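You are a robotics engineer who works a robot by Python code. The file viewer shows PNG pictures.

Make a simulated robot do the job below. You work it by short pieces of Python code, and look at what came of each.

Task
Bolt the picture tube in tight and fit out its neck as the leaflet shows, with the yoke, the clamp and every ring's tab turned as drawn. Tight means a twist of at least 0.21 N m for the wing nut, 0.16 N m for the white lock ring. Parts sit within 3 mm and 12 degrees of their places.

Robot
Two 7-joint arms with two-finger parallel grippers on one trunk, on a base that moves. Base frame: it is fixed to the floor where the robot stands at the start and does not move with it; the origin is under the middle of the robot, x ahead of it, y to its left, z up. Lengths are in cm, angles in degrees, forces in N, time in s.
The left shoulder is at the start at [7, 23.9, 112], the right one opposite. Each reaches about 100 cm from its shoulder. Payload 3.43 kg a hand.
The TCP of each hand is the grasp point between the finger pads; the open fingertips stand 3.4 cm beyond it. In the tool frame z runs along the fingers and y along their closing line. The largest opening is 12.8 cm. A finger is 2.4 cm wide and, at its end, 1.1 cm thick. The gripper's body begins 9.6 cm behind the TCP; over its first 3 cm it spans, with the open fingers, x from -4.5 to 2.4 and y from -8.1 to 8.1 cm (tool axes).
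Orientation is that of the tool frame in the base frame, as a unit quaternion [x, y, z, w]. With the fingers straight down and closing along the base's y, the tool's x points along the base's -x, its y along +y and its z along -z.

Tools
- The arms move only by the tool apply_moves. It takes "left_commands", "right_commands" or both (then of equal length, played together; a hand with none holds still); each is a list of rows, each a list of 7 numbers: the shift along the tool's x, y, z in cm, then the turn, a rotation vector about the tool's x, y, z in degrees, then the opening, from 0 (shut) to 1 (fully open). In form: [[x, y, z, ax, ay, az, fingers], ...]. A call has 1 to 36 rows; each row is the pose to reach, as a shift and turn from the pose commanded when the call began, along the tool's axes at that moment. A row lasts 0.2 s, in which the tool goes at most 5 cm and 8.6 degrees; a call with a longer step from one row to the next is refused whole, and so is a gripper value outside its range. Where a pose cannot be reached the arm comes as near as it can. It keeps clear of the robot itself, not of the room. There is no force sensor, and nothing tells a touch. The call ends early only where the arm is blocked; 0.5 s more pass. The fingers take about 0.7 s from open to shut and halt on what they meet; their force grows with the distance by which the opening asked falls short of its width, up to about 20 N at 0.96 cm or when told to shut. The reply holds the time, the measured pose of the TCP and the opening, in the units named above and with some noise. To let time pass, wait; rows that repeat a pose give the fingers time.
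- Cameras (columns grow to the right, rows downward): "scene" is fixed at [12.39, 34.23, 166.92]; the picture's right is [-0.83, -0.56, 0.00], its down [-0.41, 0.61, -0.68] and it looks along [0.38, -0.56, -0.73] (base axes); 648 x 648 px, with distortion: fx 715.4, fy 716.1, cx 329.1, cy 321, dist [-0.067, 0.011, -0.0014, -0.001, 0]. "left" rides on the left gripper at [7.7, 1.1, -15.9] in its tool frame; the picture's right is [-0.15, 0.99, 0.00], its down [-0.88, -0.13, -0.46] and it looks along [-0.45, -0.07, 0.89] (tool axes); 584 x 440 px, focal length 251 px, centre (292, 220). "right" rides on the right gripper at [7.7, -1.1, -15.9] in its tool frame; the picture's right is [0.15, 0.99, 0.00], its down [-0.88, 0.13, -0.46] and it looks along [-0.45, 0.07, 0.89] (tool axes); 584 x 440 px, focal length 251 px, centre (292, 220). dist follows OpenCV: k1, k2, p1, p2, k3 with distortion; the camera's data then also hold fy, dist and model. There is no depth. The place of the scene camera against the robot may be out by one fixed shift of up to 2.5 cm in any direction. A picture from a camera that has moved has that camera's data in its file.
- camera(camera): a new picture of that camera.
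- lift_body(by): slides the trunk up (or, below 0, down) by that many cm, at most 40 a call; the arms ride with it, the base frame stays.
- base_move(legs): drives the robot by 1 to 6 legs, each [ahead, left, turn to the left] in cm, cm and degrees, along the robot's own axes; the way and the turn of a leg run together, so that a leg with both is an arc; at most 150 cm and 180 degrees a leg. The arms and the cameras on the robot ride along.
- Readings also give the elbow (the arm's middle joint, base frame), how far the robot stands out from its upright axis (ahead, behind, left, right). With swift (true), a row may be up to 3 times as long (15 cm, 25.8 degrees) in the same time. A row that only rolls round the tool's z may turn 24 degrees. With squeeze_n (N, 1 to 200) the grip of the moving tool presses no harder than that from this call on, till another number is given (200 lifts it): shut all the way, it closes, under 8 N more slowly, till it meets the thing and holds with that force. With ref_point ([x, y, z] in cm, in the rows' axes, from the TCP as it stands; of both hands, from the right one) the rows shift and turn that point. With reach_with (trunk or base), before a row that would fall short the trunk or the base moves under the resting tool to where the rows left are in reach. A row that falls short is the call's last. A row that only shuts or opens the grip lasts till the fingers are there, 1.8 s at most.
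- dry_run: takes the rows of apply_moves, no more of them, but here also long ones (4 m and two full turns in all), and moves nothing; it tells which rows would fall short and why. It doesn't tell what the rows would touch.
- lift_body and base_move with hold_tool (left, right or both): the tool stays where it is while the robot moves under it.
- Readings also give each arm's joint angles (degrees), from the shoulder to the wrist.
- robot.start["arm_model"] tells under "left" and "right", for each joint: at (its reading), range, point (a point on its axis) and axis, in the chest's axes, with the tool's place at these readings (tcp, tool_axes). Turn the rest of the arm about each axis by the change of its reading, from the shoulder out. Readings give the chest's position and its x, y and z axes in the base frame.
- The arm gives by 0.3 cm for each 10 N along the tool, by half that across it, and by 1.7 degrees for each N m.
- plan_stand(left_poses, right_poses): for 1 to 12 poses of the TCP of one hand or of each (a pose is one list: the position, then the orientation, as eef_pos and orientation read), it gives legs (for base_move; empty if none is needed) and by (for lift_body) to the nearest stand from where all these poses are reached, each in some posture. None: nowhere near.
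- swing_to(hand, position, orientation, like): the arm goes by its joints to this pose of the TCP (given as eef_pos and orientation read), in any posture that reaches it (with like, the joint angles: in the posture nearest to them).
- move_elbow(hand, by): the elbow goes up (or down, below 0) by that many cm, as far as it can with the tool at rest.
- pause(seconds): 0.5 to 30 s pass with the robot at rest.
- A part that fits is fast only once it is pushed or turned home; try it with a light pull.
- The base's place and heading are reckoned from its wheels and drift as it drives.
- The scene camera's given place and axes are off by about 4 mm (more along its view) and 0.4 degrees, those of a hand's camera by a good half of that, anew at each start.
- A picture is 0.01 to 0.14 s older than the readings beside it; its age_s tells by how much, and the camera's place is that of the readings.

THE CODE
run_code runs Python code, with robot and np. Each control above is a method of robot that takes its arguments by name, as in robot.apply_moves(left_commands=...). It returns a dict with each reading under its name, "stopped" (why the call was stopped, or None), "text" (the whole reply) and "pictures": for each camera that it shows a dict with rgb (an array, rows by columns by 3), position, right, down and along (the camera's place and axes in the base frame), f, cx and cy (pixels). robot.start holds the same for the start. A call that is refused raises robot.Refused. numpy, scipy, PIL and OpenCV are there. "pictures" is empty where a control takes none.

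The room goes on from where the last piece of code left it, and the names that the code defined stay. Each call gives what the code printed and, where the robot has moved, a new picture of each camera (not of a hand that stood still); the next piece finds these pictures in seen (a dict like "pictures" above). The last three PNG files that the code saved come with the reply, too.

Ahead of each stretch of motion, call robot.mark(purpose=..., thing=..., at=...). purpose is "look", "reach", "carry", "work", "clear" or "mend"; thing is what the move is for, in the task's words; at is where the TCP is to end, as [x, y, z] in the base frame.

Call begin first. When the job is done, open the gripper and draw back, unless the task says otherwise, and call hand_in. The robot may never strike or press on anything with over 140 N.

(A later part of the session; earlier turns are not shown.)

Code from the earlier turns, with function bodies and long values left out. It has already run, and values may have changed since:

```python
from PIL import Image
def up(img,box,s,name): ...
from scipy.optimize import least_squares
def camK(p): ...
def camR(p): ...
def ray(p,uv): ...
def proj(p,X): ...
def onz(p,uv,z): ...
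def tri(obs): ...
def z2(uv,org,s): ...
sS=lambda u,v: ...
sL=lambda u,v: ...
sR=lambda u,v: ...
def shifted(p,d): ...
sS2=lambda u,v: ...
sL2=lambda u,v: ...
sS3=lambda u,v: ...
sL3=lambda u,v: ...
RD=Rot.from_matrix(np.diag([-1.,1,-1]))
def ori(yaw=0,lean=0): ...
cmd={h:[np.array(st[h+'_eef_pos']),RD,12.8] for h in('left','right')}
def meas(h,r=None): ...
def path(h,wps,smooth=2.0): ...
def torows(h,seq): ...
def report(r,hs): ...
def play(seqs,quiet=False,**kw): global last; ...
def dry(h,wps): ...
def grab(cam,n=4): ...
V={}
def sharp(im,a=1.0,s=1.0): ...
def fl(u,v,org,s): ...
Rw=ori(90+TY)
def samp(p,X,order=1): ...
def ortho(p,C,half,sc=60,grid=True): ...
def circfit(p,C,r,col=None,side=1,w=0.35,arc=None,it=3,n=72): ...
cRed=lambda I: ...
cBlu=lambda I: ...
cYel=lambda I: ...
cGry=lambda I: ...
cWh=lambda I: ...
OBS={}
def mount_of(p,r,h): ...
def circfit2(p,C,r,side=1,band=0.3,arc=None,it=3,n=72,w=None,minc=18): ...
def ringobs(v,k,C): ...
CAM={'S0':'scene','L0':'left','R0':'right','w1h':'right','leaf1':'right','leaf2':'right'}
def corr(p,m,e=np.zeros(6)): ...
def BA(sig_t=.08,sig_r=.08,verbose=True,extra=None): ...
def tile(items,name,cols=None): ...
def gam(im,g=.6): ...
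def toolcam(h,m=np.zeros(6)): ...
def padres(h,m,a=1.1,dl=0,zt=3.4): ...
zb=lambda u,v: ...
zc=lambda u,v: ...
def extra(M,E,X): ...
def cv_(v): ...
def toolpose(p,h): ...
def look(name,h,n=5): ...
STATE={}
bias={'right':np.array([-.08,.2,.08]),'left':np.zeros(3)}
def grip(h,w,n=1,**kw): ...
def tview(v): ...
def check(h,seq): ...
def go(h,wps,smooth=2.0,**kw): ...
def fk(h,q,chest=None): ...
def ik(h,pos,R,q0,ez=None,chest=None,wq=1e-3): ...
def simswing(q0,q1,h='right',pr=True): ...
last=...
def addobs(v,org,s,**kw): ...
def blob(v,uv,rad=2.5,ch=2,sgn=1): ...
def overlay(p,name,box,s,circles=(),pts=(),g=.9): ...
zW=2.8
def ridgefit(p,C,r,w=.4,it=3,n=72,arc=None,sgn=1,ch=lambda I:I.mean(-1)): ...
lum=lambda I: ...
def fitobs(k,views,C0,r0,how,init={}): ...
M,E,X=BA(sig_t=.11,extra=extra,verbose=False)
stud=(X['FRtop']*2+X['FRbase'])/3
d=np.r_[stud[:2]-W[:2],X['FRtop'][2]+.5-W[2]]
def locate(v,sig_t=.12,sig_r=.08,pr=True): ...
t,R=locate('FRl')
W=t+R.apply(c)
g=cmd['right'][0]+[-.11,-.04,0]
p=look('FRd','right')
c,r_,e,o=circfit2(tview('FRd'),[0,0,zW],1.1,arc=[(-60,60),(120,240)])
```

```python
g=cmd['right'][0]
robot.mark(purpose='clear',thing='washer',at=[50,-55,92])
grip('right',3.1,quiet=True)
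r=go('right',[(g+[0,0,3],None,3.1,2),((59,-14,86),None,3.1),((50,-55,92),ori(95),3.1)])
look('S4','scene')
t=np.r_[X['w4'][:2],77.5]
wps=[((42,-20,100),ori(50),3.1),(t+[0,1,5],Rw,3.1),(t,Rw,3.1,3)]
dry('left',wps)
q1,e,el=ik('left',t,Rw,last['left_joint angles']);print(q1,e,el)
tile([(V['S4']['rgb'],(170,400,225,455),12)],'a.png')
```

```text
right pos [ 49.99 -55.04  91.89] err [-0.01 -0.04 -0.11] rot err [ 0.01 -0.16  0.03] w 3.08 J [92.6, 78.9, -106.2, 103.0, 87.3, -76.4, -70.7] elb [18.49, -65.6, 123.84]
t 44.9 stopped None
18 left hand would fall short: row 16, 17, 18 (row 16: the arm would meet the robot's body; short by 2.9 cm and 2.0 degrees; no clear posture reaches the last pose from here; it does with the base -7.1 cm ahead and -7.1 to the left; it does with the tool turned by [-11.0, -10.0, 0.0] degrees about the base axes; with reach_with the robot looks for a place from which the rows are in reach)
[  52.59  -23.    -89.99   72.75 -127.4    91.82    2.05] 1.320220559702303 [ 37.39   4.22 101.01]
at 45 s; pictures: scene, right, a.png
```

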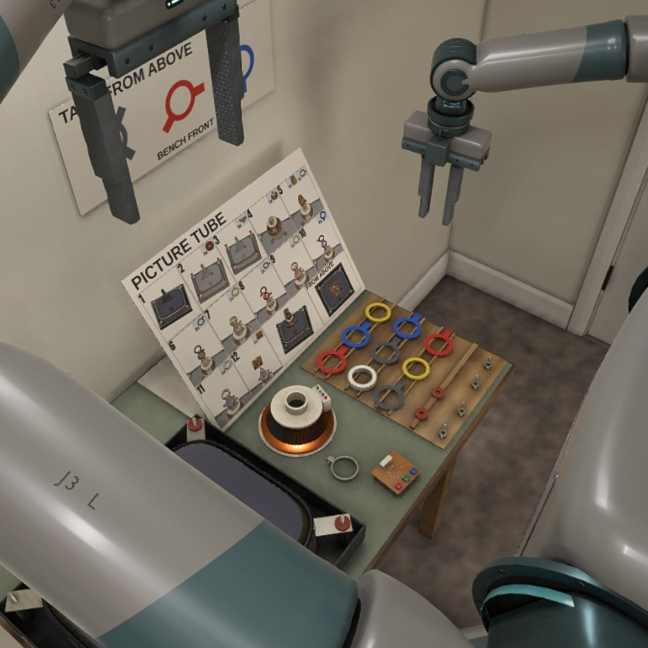

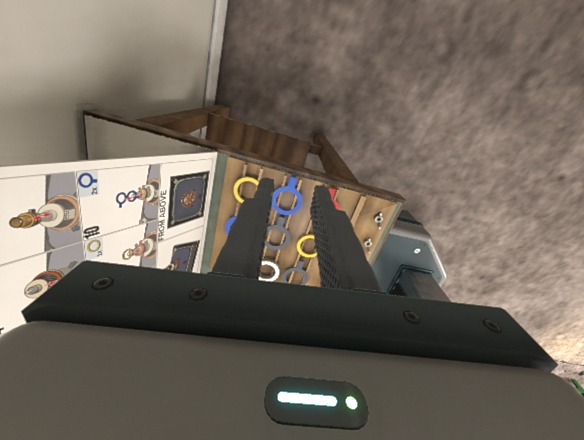

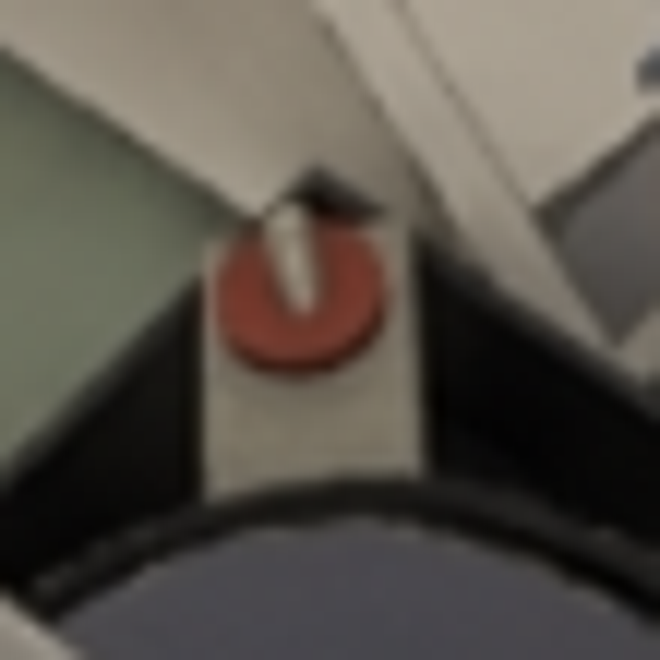

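```python
look('park1','right')
p=cv_('NRh');p2=cv_('mid2');pl=cv_('L1')
print('box',tri([(p,(490,276)),(p2,(497,285))]),'stool',tri([(p,(510,222)),(p2,(521,238))]))
print('L1 box',[onz(pl,u,z) for u in[(504,109),(523,0)] for z in(0,20)])
print('base',[onz(p,u,25) for u in[(345,150),(425,160),(303,75),(520,85)]])
up(gam(V['L1']['rgb'],.7),(200,0,584,200),4,'a.png')
up(gam(V['NRh']['rgb'],.7),(290,0,584,400),3,'b.png')
NLp=onz(cv_('L0'),sL2(1020,130),77.1);FLp=onz(cv_('L0'),sL2(925,838),77.1);print(NLp,FLp)
T={'NL':((37.3,28.2,80),87),'NLh':((37.3,28.2,85),87),'FL':((64.6,27,80),87),'FR':((63.2,-6.3,80),87),'NR':((35.9,-5.2,80),87),'NRh':((35.9,-5.2,85),87),'w3':((37,-36.7,72.3),87),'n1':((32.6,-47,72),100),'redA':((42,-46.3,72.3),87),'yelB':((55,-47,72.3),87),'neck':((50.2,11.2,95),90),'neckhi':((50.2,11.2,106),90),'pcb':((35.2,-19.3,73),0),'brass':((78,3.7,74),0)}
for by in(10,14,18):
  print('base y',by)
  for k,(p_,y) in T.items():
    q,e,el=ik('right',np.array(p_),ori(y),[80,40,-110,110,75,-70,0],ez=124,chest=(.4,by,124));print('  ',k,q.round(0),'err %.2f'%e,el.round(0))
```

```text
park1 cam-tool [ 49.77 -55.03  91.94] -cmd [-0.23 -0.03 -0.06] -read [-0.22  0.01  0.05] rot-cmd [ 0.05 -0.11 -0.12]
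box (array([-12.77, 171.86, -44.57]), [array([-0.5,  0.2]), array([ 0.5, -0.2])]) stool (array([-21.57, 100.39, -10.88]), [array([ 0.6, -0.2]), array([-0.5,  0.2])])
L1 box [array([ 68.22, 110.19,   0.  ]), array([64.94, 95.02, 20.  ]), array([ 22.08, 108.17,   0.  ]), array([25.09, 93.27, 20.  ])]
base [array([27.83, 10.25, 25.  ]), array([10.3 , 27.06, 25.  ]), array([ 26.57, -12.5 ,  25.  ]), array([-17.69,  23.46,  25.  ])]
[37.37 28.34 77.1 ] [64.2  27.34 77.1 ]
base y 10
   NL [  93.  -19. -126.   98.   87.  -53.   30.] err 0.00 [ 47.   3. 124.]
   NLh [  92.  -15. -117.  101.   86.  -63.   30.] err 0.00 [ 48.  -0. 124.]
   FL [  89.  -23. -143.   45.  132.  -55.  -33.] err 0.07 [ 46.   5. 121.]
   FR [  93.   23. -129.   87.   95.  -52.  -26.] err 0.00 [ 48. -28. 124.]
   NR [  93.   25. -139.  135.   55.  -56.   33.] err 0.00 [ 47. -30. 124.]
   NRh [  93.   31. -128.  139.   63.  -65.   26.] err 0.00 [ 45. -34. 124.]
   w3 [  93.   70. -147.  115.   60.  -42.  -29.] err 0.01 [ 23. -53. 122.]
   n1 [  95.   84. -147.  108.   68.  -41.  -66.] err 0.00 [ 13. -56. 122.]
   redA [  95.   71. -147.   98.   82.  -38.  -57.] err 0.01 [ 23. -54. 123.]
   yelB [  92.   55. -147.   75.  112.  -37.  -77.] err 0.02 [ 33. -48. 122.]
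   neck [ 91.  16. -99. 109.  88. -81.   4.] err 0.00 [ 49. -22. 124.]
   neckhi [ 89.  16. -80. 109.  92. -99.   4.] err 0.00 [ 49. -22. 124.]
   pcb [  88.   46. -147.  129.   43.  -50.  102.] err 0.03 [ 38. -43. 120.]
   brass [  76.   -9. -147.   18.  141.  -61.   21.] err 0.85 [ 47.  -6. 111.]
base y 14
   NL [  93.  -14. -126.  104.   83.  -53.   33.] err 0.00 [ 48.   3. 124.]
   NLh [  92.  -10. -117.  108.   83.  -63.   32.] err 0.00 [ 49.   0. 124.]
   FL [  94.  -20. -147.   54.  136.  -49.  -33.] err 0.00 [ 47.   6. 124.]
   FR [  93.   28. -129.   88.   95.  -52.  -29.] err 0.00 [ 46. -27. 124.]
   NR [  94.   32. -140.  136.   53.  -56.   27.] err 0.00 [ 45. -31. 124.]
   NRh [  93.   39. -129.  141.   61.  -65.   20.] err 0.00 [ 42. -35. 124.]
   w3 [  94.   74. -147.  111.   65.  -41.  -39.] err 0.01 [ 21. -50. 122.]
   n1 [  96.   86. -147.  103.   75.  -40.  -77.] err 0.00 [ 12. -52. 122.]
   redA [  95.   73. -147.   93.   89.  -38.  -67.] err 0.01 [ 22. -50. 123.]
   yelB [  90.   55. -147.   69.  119.  -38.  -87.] err 0.02 [ 33. -44. 121.]
   neck [  91.   21. -100.  113.   87.  -81.    2.] err 0.00 [ 48. -22. 124.]
   neckhi [ 89.  21. -80. 113.  93. -99.   2.] err 0.00 [ 48. -22. 124.]
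   pcb [  89.   53. -147.  128.   45.  -48.   93.] err 0.03 [ 34. -43. 121.]
   brass [  78.   -5. -147.   23.  141.  -59.   20.] err 0.48 [ 48.  -5. 113.]
base y 18
   NL [  93.   -9. -127.  110.   78.  -54.   35.] err 0.00 [ 49.   4. 124.]
   NLh [  92.   -5. -118.  114.   80.  -64.   33.] err 0.00 [ 50.   1. 124.]
   FL [  93.  -12. -139.   61.  123.  -50.  -27.] err 0.00 [ 49.   5. 124.]
   FR [  93.   32. -129.   88.   95.  -52.  -33.] err 0.00 [ 45. -26. 124.]
   NR [  94.   40. -142.  137.   52.  -56.   20.] err 0.00 [ 41. -32. 124.]
   NRh [  94.   47. -130.  141.   61.  -66.   13.] err 0.00 [ 38. -35. 124.]
   w3 [  95.   77. -147.  107.   71.  -40.  -49.] err 0.01 [ 19. -47. 122.]
   n1 [  96.   87. -147.   96.   83.  -40.  -87.] err 0.00 [ 11. -48. 122.]
   redA [  94.   74. -147.   87.   96.  -38.  -78.] err 0.01 [ 21. -46. 122.]
   yelB [  88.   56. -147.   62.  127.  -40.  -98.] err 0.04 [ 33. -40. 120.]
   neck [  91.   27. -100.  116.   86.  -81.   -0.] err 0.00 [ 47. -22. 124.]
   neckhi [ 89.  27. -80. 116.  94. -99.  -0.] err 0.00 [ 47. -22. 124.]
   pcb [  90.   60. -147.  126.   48.  -47.   83.] err 0.02 [ 30. -42. 121.]
   brass [  80.   -0. -147.   28.  140.  -57.   18.] err 0.33 [ 49.  -4. 114.]
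at 45 s; pictures: a.png, b.png
```

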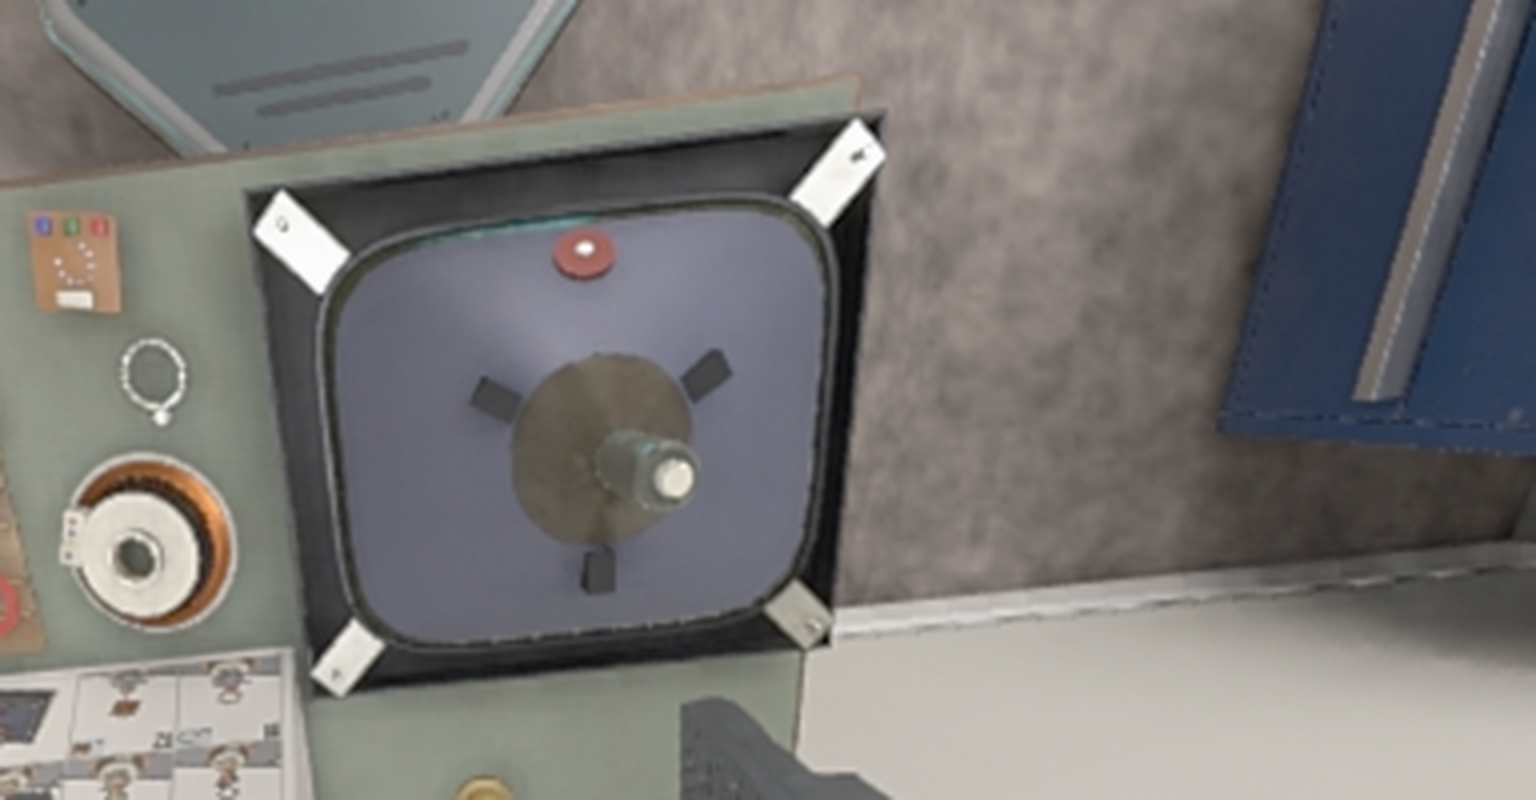

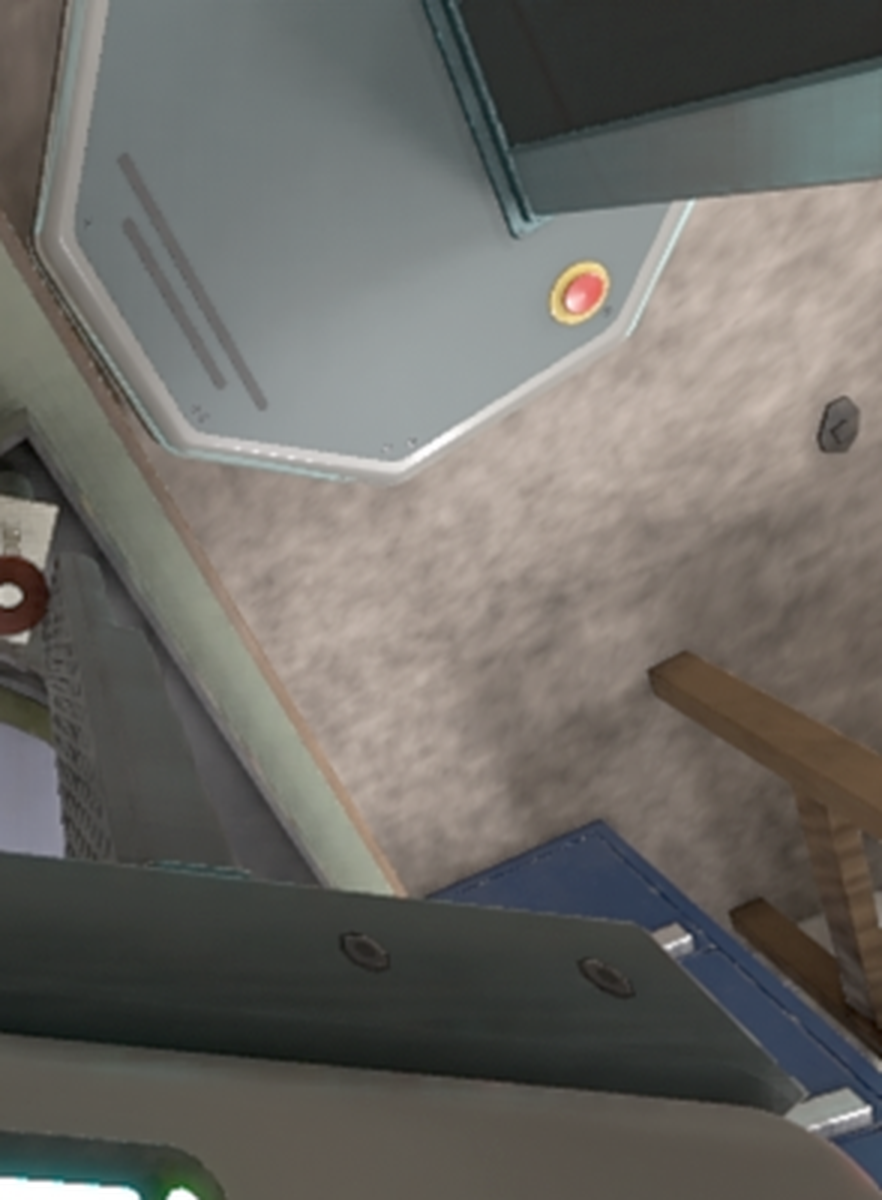

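```python
robot.mark(purpose='clear',thing='picture tube',at=[50,56,115])
r=go('left',[((50,40,115),RD,12.8)])
look('S5','scene',8)
r=robot.base_move(legs=[[0,16,0]]);last=r;print(r['text'])
```

```text
left pos [ 50.12  40.18 115.13] err [0.12 0.18 0.13] rot err [0.11 0.11 0.  ] w 12.8 J [107.9, 67.4, -88.2, 113.7, -76.2, 103.8, -131.9] elb [25.59, 62.19, 130.33]
t 48.5 stopped None
clock: 50.4
left_eef_pos: [49.81, 56.58, 115.2]
left_orientation: [-0.001, 1.0, 0.0, -0.001]
left_width: 12.8
left_joint angles: [107.9, 67.5, -88.2, 113.7, -76.1, 103.9, -131.9]
left_elbow: [25.67, 78.42, 129.93]
right_eef_pos: [49.94, -38.77, 91.98]
right_orientation: [0.737, -0.676, 0.001, 0.0]
right_width: 3.08
right_joint angles: [92.6, 78.9, -106.2, 102.8, 87.3, -76.4, -70.8]
right_elbow: [18.45, -49.3, 123.96]
trunk travel left (down, up): [-72.1, 21.9]
robot x, y, heading: [0.1, 15.96, 0.2]
stands out: [56.6, 29.9, 69.8, 72.4]
chest position: [0.31, 16.39, 124.1]
chest axes: [[1.0, 0.0009, -0.003], [-0.0009, 1.0, -0.0007], [0.003, 0.0007, 1.0]]
at 50 s; pictures: scene, right, left
```

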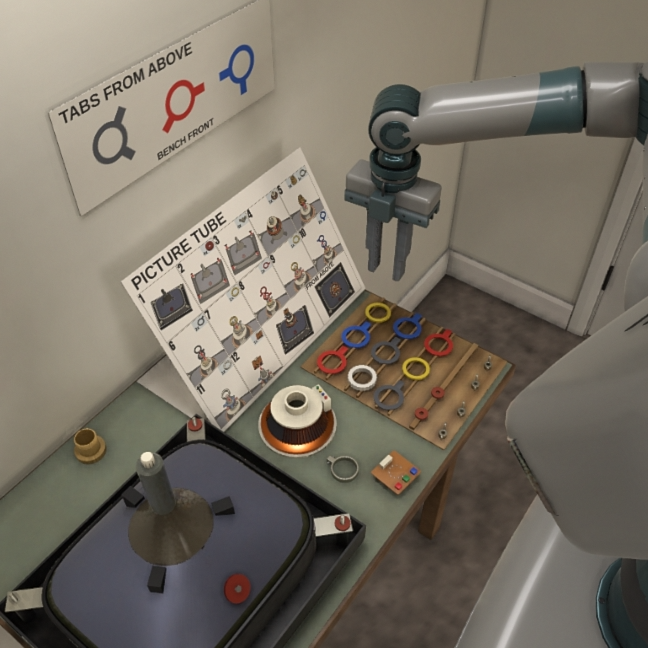

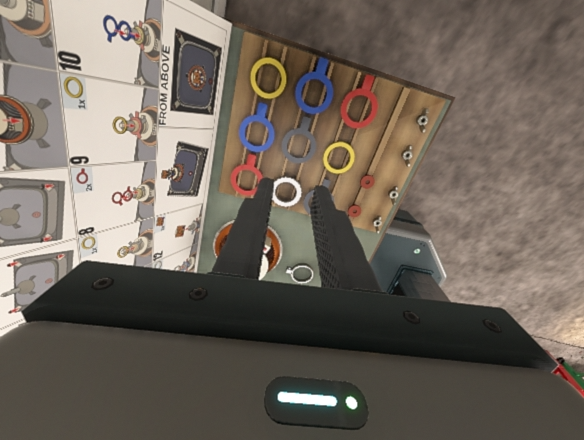

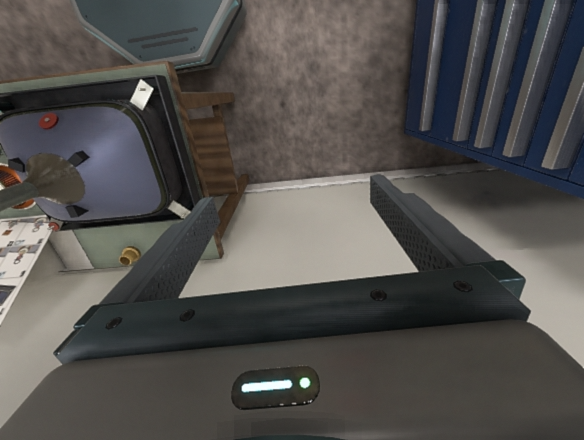

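```python
cmd['right'][0]=cmd['right'][0]+[-.05,16.25,0];cmd['left'][0]=meas('left')[0]
OLD=set(V)
look('B1','right',6);look('S6','scene',10);look('L2','left',6)
for k in ['w3','w4','yelA','gryB','bluB','bluA','redA','yelB']: print(ringobs('B1',k,onz(V['B1'],proj(cv_('B1'),X[k]),X[k][2])))
fitobs('clamp',['B1'],X['clamp'],2.0,'ridge');fitobs('btop',['L2'],X['btop'],1.45,-1)
t,R=locate('B1',sig_t=1,sig_r=.3)
tile([(V['S6']['rgb'],(35,0,290,225),6)],'a.png')
tile([(V['S6']['rgb'],(0,575,60,625),14),(V['L2']['rgb'],(120,70,170,120),14),(V['L2']['rgb'],(158,190,208,230),14),(V['L0b']['rgb'],(405,8,460,53),14)],'b.png',2)
tile([(V['S6']['rgb'],(115,440,245,600),8)],'c.png')
```

```text
B1 cam-tool [ 49.62 -38.56  91.99] -cmd [-0.33  0.19 -0.01] -read [-0.32  0.21  0.01] rot-cmd [-0.05 -0.11 -0.07]
L2 cam-tool [ 49.69  56.42 115.01] -cmd [-0.12 -0.16 -0.19] -read [-0.12 -0.16 -0.19] rot-cmd [0.02 0.13 0.07]
B1 w3 [ 36.91 -36.51  69.52] r 1.09 e 0.013 1.00
B1 w4 [ 37.12 -31.14  69.45] r 1.09 e 0.018 1.00
B1 yelA [ 42.58 -39.06  69.53] r 2.37 e 0.010 1.00 | [ 0.01 -0.01] r 1.75 e 0.017
B1 gryB [ 48.92 -39.34  69.35] r 2.56 e 0.010 0.94 | [-0.01 -0.  ] r 1.77 e 0.023
B1 bluB [ 55.34 -39.61  69.37] r 2.58 e 0.009 0.96 | [-0.   -0.01] r 1.74 e 0.013
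B1 bluA [ 48.6  -46.67  69.36] r 2.59 e 0.007 0.94 | [0.01 0.01] r 1.73 e 0.014
B1 redA [ 41.94 -46.27  69.35] r 2.56 e 0.008 0.94 | [-0.02  0.01] r 1.74 e 0.011
B1 yelB [ 55.   -46.94  69.57] r 2.38 e 0.007 0.99 | [-0.01  0.  ] r 1.74 e 0.012
clamp B1 [ 42.25 -15.71  68.99] r 2.01 e 0.013
btop L2 [77.59  3.7  72.01] r 1.36 e 0.013
B1 tool [ 49.72 -38.8   92.01] -cmd [-0.23 -0.05  0.01] E [-0.01 -0.2  -0.13  0.06 -0.07 -0.16] {'bluA': [0.1, -0.0], 'bluB': [0.0, 0.1], 'clamp': [0.1, 0.1], 'gryB': [0.0, 0.0], 'redA': [0.1, -0.1], 'w3': [-0.3, 0.0], 'w4': [-0.1, -0.2], 'yelA': [0.1, 0.1], 'yelB': [-0.1, -0.0]}
at 50 s; pictures: a.png, b.png, c.png
```

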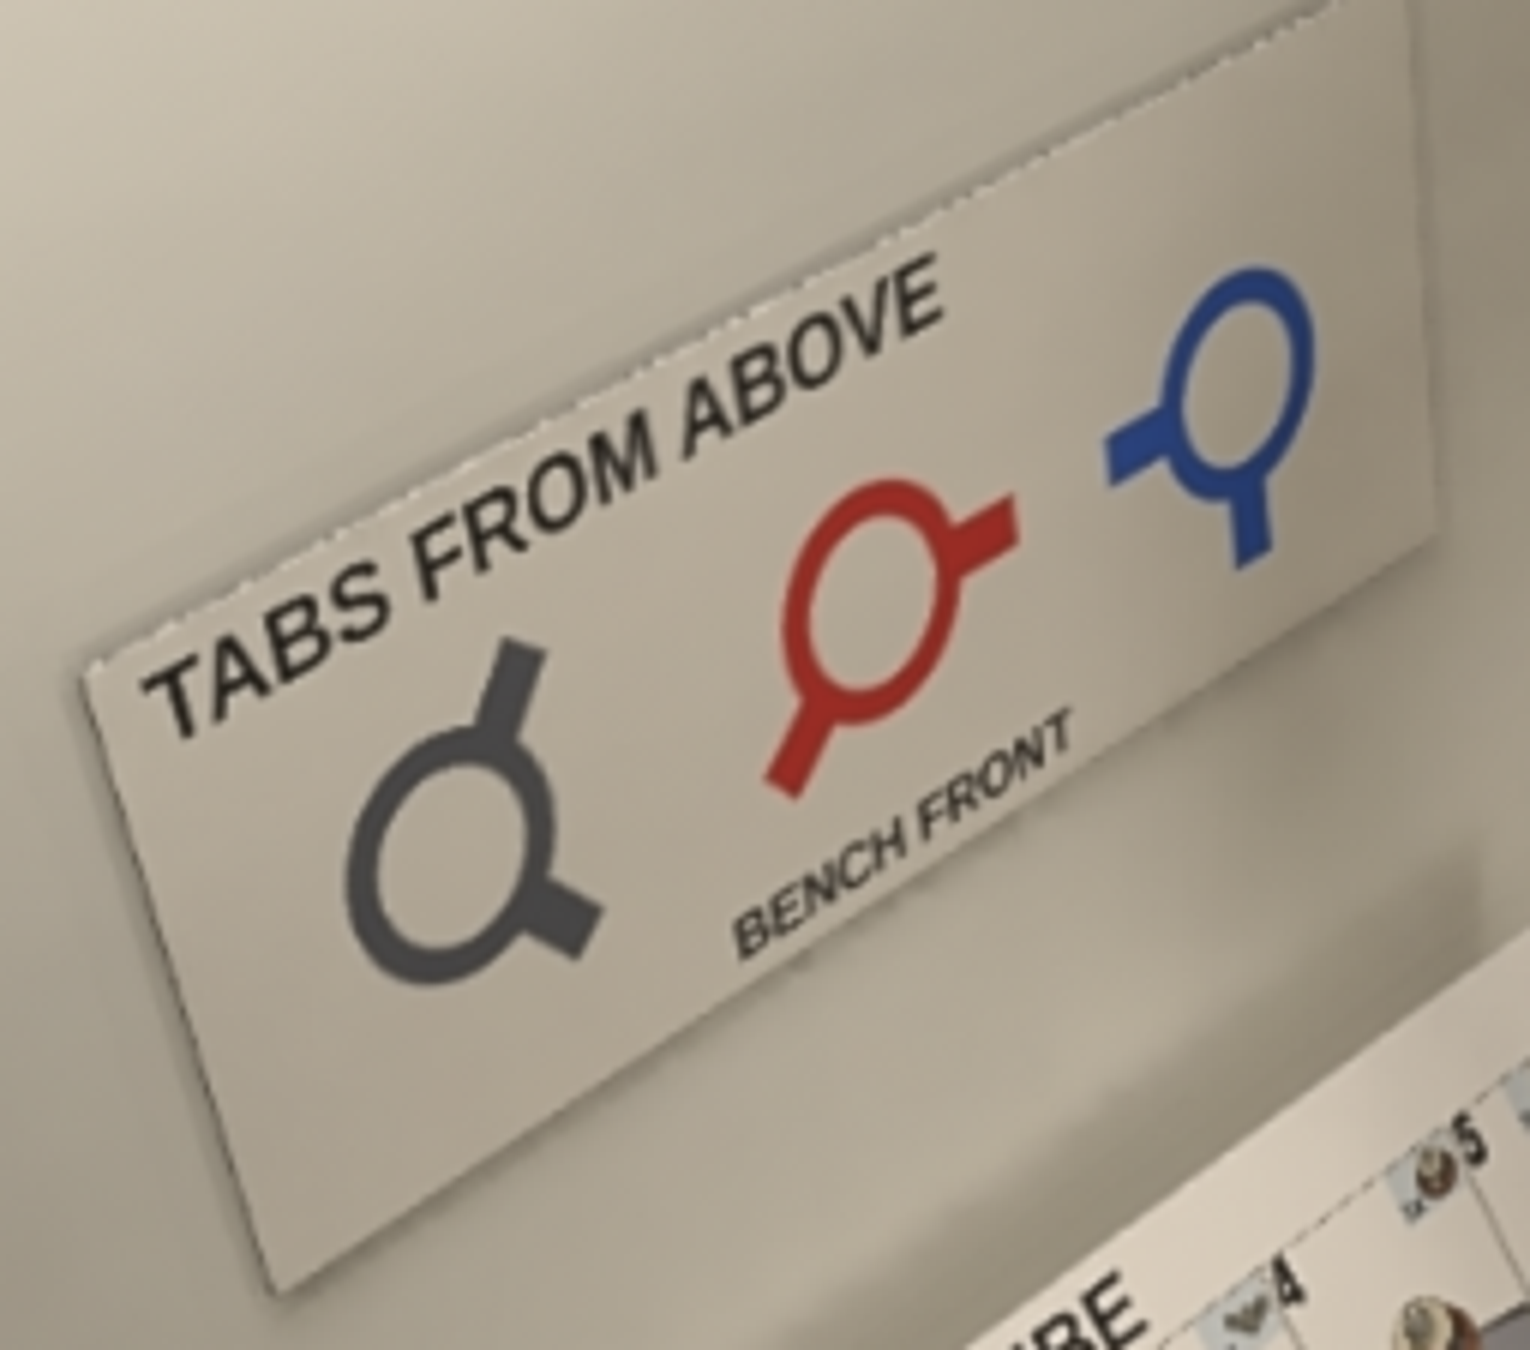

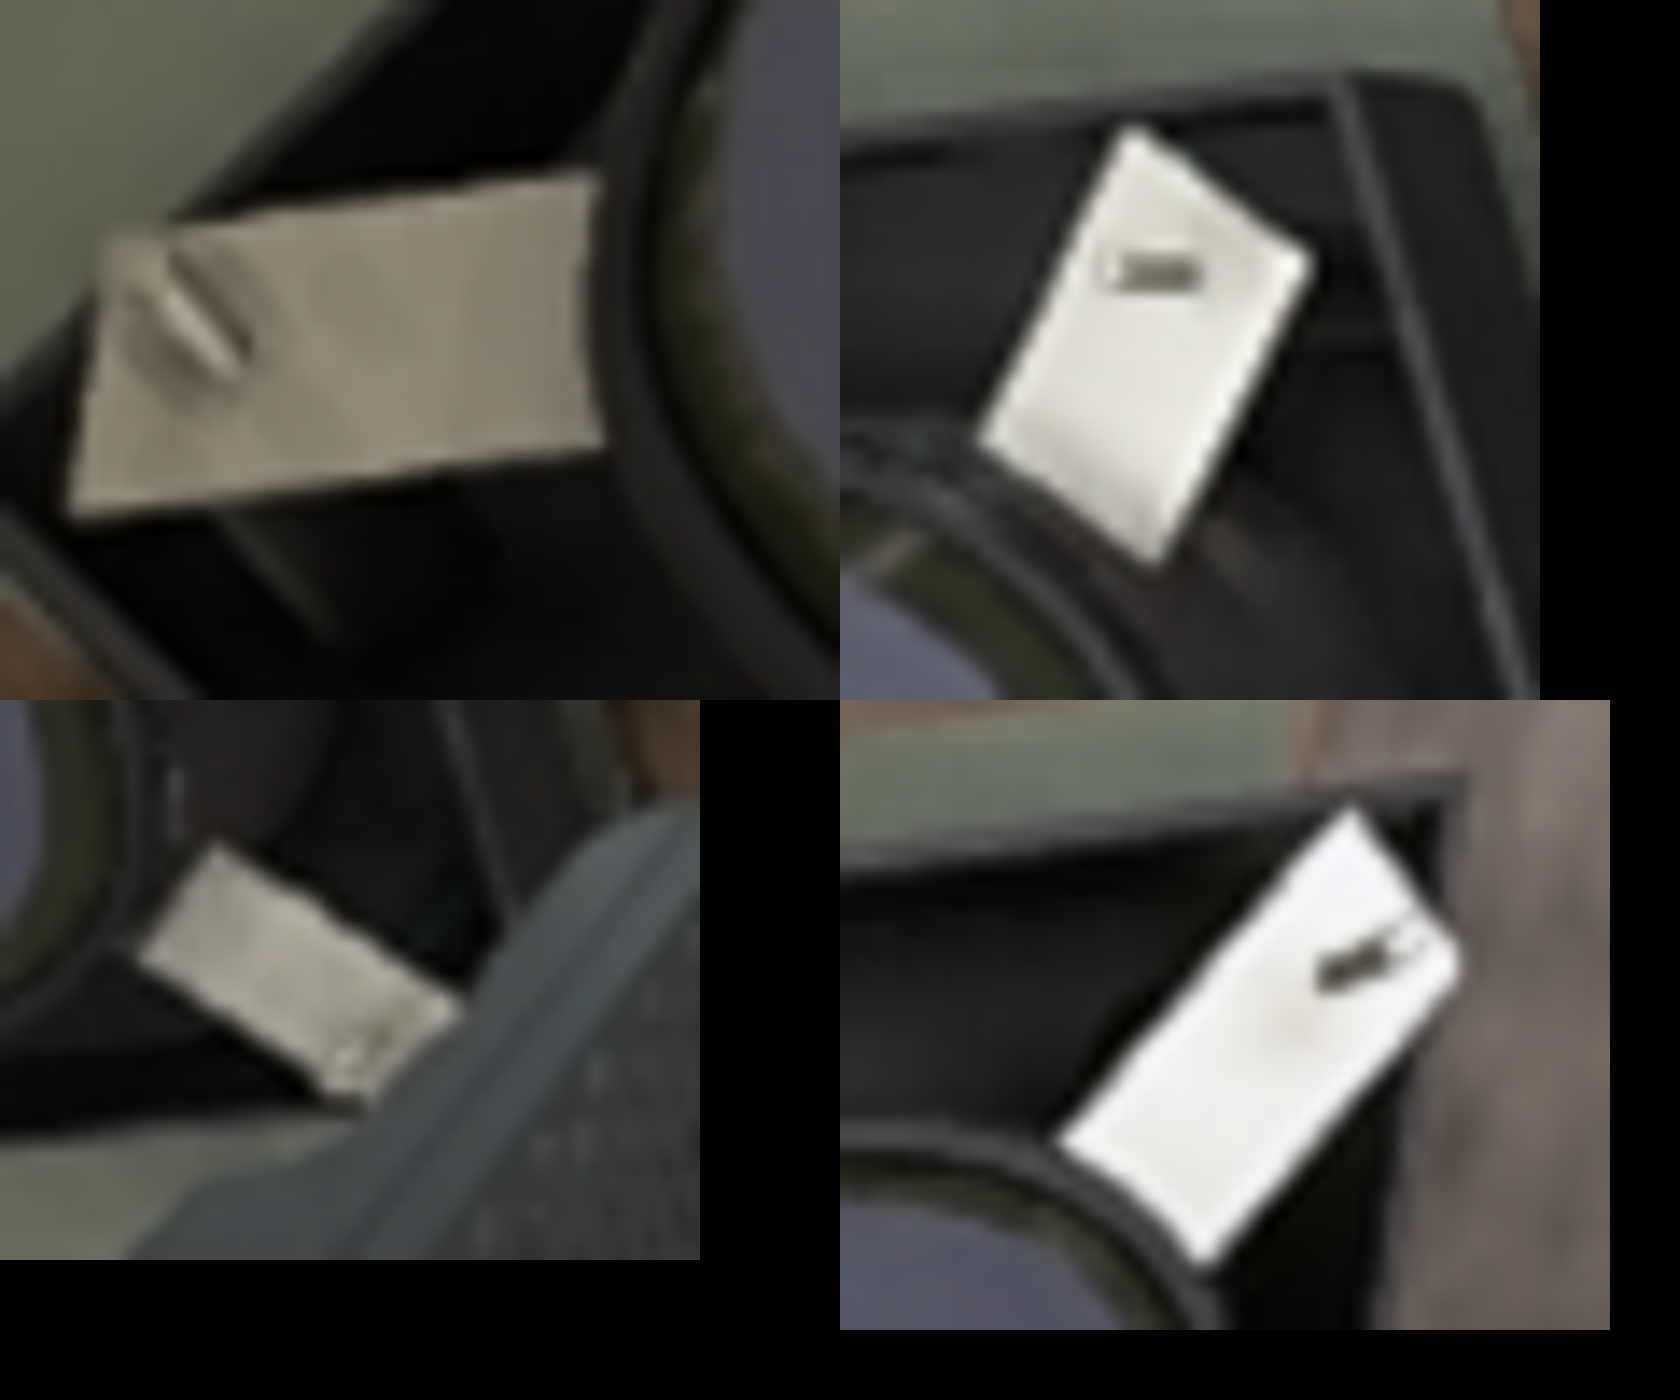

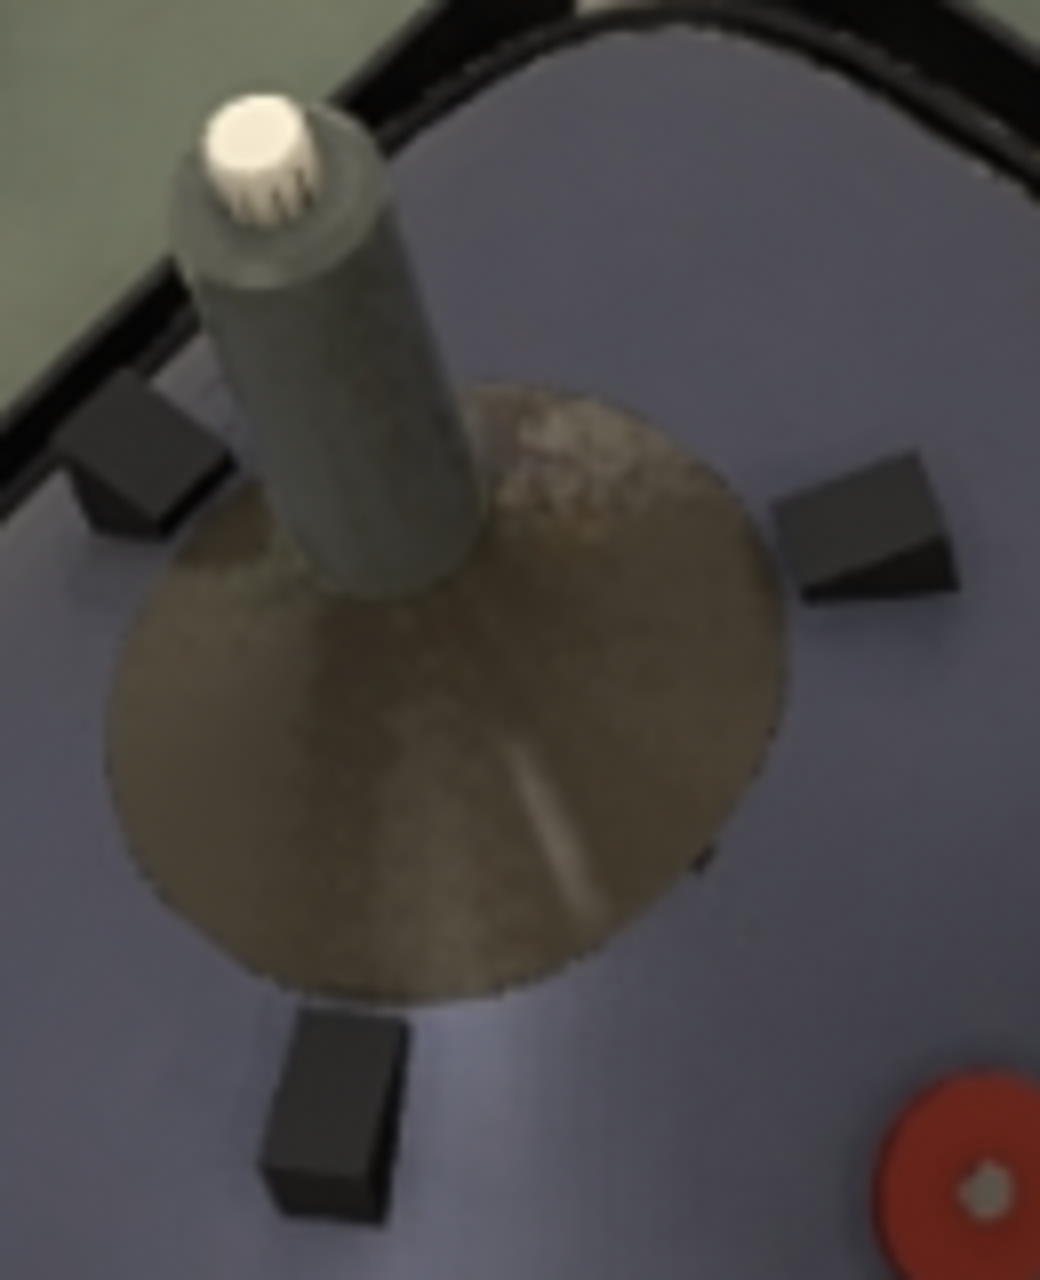

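```python
s=cv_('S6');a=np.radians(-2.5);nx=np.array([np.cos(a),np.sin(a),0]);ry=np.array([np.sin(a),-np.cos(a),0])
def onplane(p,uv,c,n):
    v=ray(p,uv);return p['position']+v*((c-p['position'])@n)/(v@n)
wp=lambda uv:onplane(s,z2(uv,(35,0),6),np.array([82.5,0,100]),nx)
print('corners',wp((80,675)),wp((278,1297)),wp((1437,538)))
c0=wp((870,601));g=(np.arange(1400)-700)/30;g2=(np.arange(560)-280)/30
im=np.clip(samp(s,c0+g[None,:,None]*ry-g2[:,None,None]*np.array([0,0,1.]),3),0,255).astype(np.uint8);Image.fromarray(im).save('a.png')
for nm,cc,tabs in[('grey',(450,856),[(526,643),(592,935)]),('red',(871,602),[(1016,518),(781,791)]),('blue',(1240,385),[(1108,464),(1254,561)])]:
    for tb in tabs:
        d=wp(tb)-wp(cc);print(nm,'angle from far (+x), ccw: %.1f'%np.degrees(np.arctan2(-d@ry,d[2])),np.linalg.norm(d))
addobs('S0',(0,575),14,FLa=(66,522),FLb=(103,236),FLbase=(232,360),FLtop=(152,262))
addobs('L2',(120,70),14,NLa=(290,120),NLb=(478,262),NLc=(134,441),NLd=(318,572),NLtop=(270,271),NLbase=(348,274))
addobs('L0',(405,8),14,NLa=(515,103),NLb=(630,267),NLtop=(573,240),NLbase=(490,277))
addobs('L2',(158,190),14,FLa=(468,308))
tile([(V['L0b']['rgb'],(400,145,440,185),16),(V['L0b']['rgb'],(365,105,410,150),16),(V['L2']['rgb'],(0,140,100,225),7)],'b.png',2)
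```

```text
corners [ 82.05 -10.41 120.36] [ 82.04 -10.47 104.46] [ 80.23 -51.92 104.44]
grey angle from far (+x), ccw: -41.4 4.97911938790666
grey angle from far (+x), ccw: -140.0 5.077729518984085
red angle from far (+x), ccw: -90.7 5.048532912944791
red angle from far (+x), ccw: 131.2 4.993488795622751
blue angle from far (+x), ccw: 90.2 5.02488454196411
blue angle from far (+x), ccw: 179.0 4.9696236824157936
at 50 s; pictures: a.png, b.png
```

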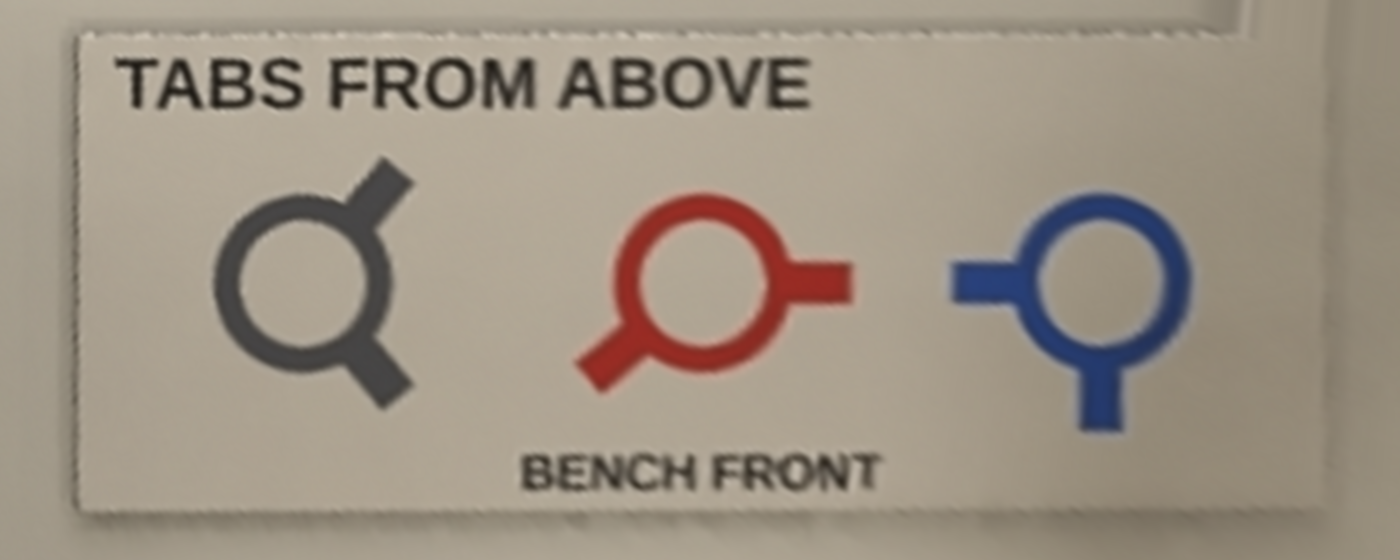

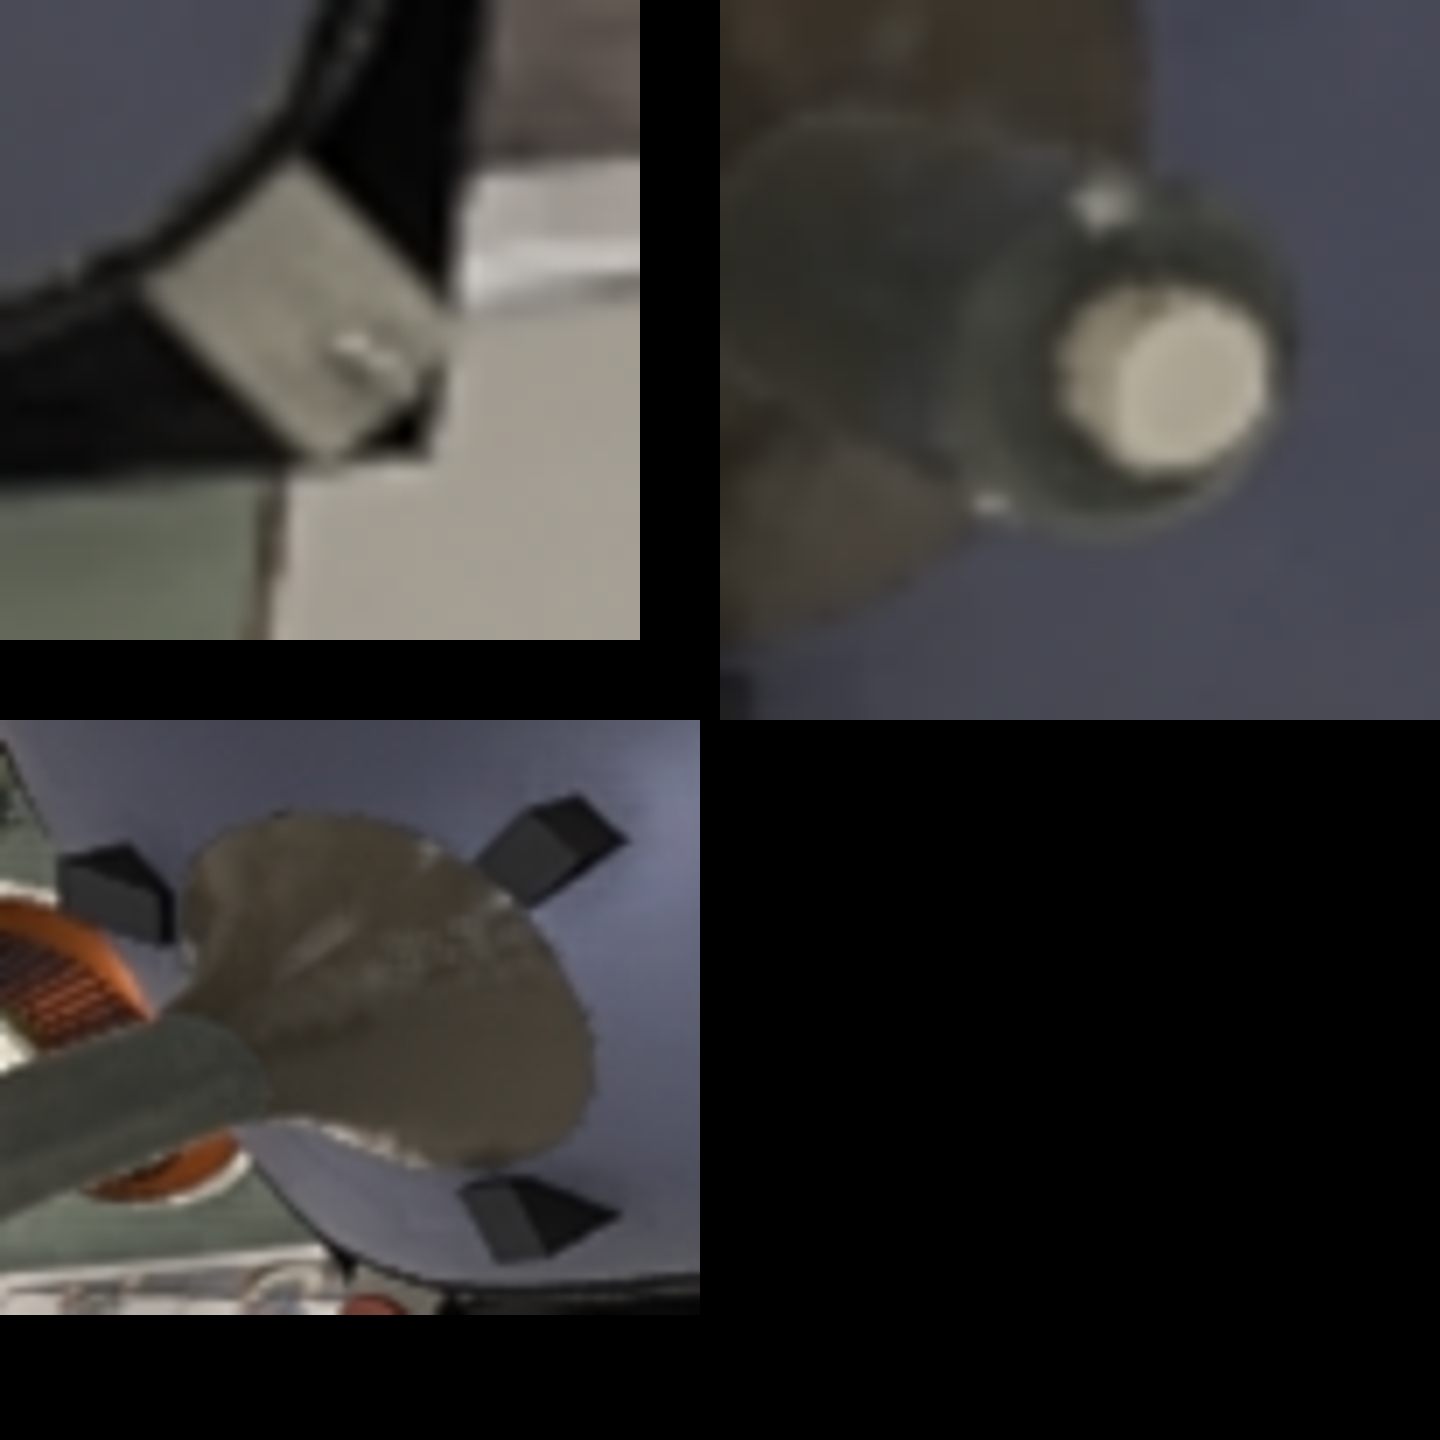

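```python
addobs('L0',(400,145),16,FLa=(460,335),FLb=(326,472),FLbase=(350,345))
addobs('L0',(365,105),16,ntop=(472,388));addobs('S0',(115,440),8,ntop=(256,133))
addobs('S0',(115,440),8,wedge1a=(259,1163),wedge1b=(366,1175),wedge2=(918,450),wedge3=(57,437))
addobs('L2',(0,140),7,wedge1a=(577,135),wedge1b=(528,92),wedge3=(497,543))
M,E,X=BA(sig_t=.11,extra=extra,verbose=False)
for k in X:
    if k[1:2] in 'LR' or k in('ntop','btop') or k[:3]=='wed':print(k,X[k],[(v,(proj(cv_(v),X[k])-OBS[v,k]).round(1).tolist()) for v in V if (v,k) in OBS])
bias['right']=np.array([-.2,-.02,.02])
t=np.r_[X['w3'][:2],72.33]-bias['right']
robot.mark(purpose='reach',thing='washer',at=t.tolist())
r=go('right',[(t+[0.5,0,5],Rw,3.1),(t+[0,0,2.5],Rw,3.1,3),(t,Rw,3.1,1.3)])
p=look('w3g','right')
for k in ['w3','w4','gryB','bluB','redA','bluA']: ringobs('w3g',k,onz(V['w3g'],proj(cv_('w3g'),X[k]),X[k][2]))
t,R=locate('w3g');print(R.inv().apply(X['w3']-t))
tile([(gam(p['rgb'],.8),(235,140,355,260),7)],'a.png')
```

```text
FLa [64.54 29.29 74.99] [('S0', [0.4, -0.0]), ('L0', [0.3, -0.0]), ('L2', [0.3, 0.6])]
FLb [66.37 27.35 75.07] [('S0', [-0.0, -0.0]), ('L0', [-0.0, -0.0])]
FLbase [64.35 27.45 75.26] [('S0', [-0.0, -0.0]), ('L0', [-0.0, -0.0])]
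FRa [62.97 -8.09 75.13] [('S0', [-0.1, -0.1]), ('L0', [0.4, -0.3]), ('FRh', [0.1, -0.1]), ('FRl', [-0.0, -0.0])]
FRb [64.95 -6.26 75.21] [('S0', [-0.3, -0.2]), ('L0', [0.5, -0.3]), ('FRh', [0.1, -0.1])]
FRbase [63.16 -6.2  75.12] [('S0', [-0.1, -0.0]), ('FRh', [0.0, -0.0])]
FRtop [63.14 -6.28 77.09] [('S0', [0.2, 0.0]), ('FRh', [-0.1, 0.1])]
NLa [35.3  28.71 75.01] [('L0', [0.0, 0.0]), ('L2', [-0.0, -0.0])]
NLb [37.34 30.56 74.89] [('L0', [-0.0, -0.0]), ('L2', [0.0, 0.0])]
NLbase [37.2  28.67 74.88] [('L0', [0.0, 0.1]), ('L2', [-0.0, -0.1])]
NLtop [37.19 28.7  76.95] [('L0', [0.0, 0.1]), ('L2', [-0.0, -0.1])]
NRa [35.85 -6.95 75.09] [('S0', [0.2, 0.3]), ('L0', [1.0, 0.2]), ('mid2', [-0.2, 0.0]), ('NRh', [-0.1, -0.1]), ('NRl', [-0.0, -0.1]), ('FRh', [0.1, 0.8])]
NRb [33.99 -5.01 75.22] [('S0', [0.2, 0.0]), ('L0', [0.0, 0.1]), ('mid2', [-0.0, 0.1]), ('NRh', [-0.0, -0.1]), ('NRl', [0.1, 0.0])]
NRbase [35.85 -5.15 75.21] [('S0', [0.1, 0.0]), ('L0', [0.1, 0.1]), ('mid2', [-0.0, 0.0])]
NRc [39.52 -3.62 75.2 ] [('S0', [0.1, 0.1]), ('mid2', [-0.1, 0.1])]
NRd [37.77 -1.56 75.21] [('S0', [-0.3, -0.1]), ('mid2', [0.3, -0.2]), ('NRh', [-0.0, 0.1]), ('NRl', [0.0, -0.1])]
NRtop [35.84 -5.19 77.09] [('S0', [0.1, 0.1]), ('L0', [-0.2, 0.0]), ('mid2', [-0.4, -0.1]), ('FRh', [0.0, 0.4])]
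btop [77.85  3.74 71.95] [('S0', [-0.0, 0.1]), ('L0', [-0.1, 0.3]), ('FRh', [0.1, 0.0]), ('FRl', [-0.0, -0.0]), ('L2', [-0.0, -0.1])]
ntop [ 50.14  11.19 101.04] [('S0', [-0.2, -0.0]), ('L0', [-0.2, -0.3])]
wedge1a [47.3  18.37 85.58] [('S0', [0.1, 0.2]), ('L2', [-0.1, 0.7])]
wedge1b [46.01 17.58 85.38] [('S0', [0.0, 0.0]), ('L2', [-0.0, 0.1])]
wedge3 [57.05 12.   87.31] [('S0', [-0.1, -0.2]), ('L2', [0.0, -1.2])]
right pos [ 37.22 -36.56  72.22] err [-0.05 -0.02 -0.09] rot err [-0.17 -0.16  0.07] w 3.08 J [72.4, 80.0, -119.3, 109.4, 66.6, -47.9, -48.2] elb [15.96, -49.41, 119.33]
t 52.8 stopped None
w3g cam-tool [ 37.2  -36.45  72.3 ] -cmd [-0.07  0.09 -0.01] -read [-0.02  0.11  0.08] rot-cmd [-0.2  -0.23  0.14]
w3g tool [ 37.18 -36.62  72.31] -cmd [-0.08 -0.08  0.  ] E [ 0.02 -0.14 -0.08  0.02  0.03 -0.02] {'bluA': [0.0, 0.1], 'bluB': [0.0, -0.0], 'gryB': [-0.0, -0.0], 'redA': [-0.1, -0.1], 'w3': [0.0, 0.0], 'w4': [0.1, -0.0]}
[-0.06  0.13  2.75]
at 53 s; pictures: scene, right, a.png
```

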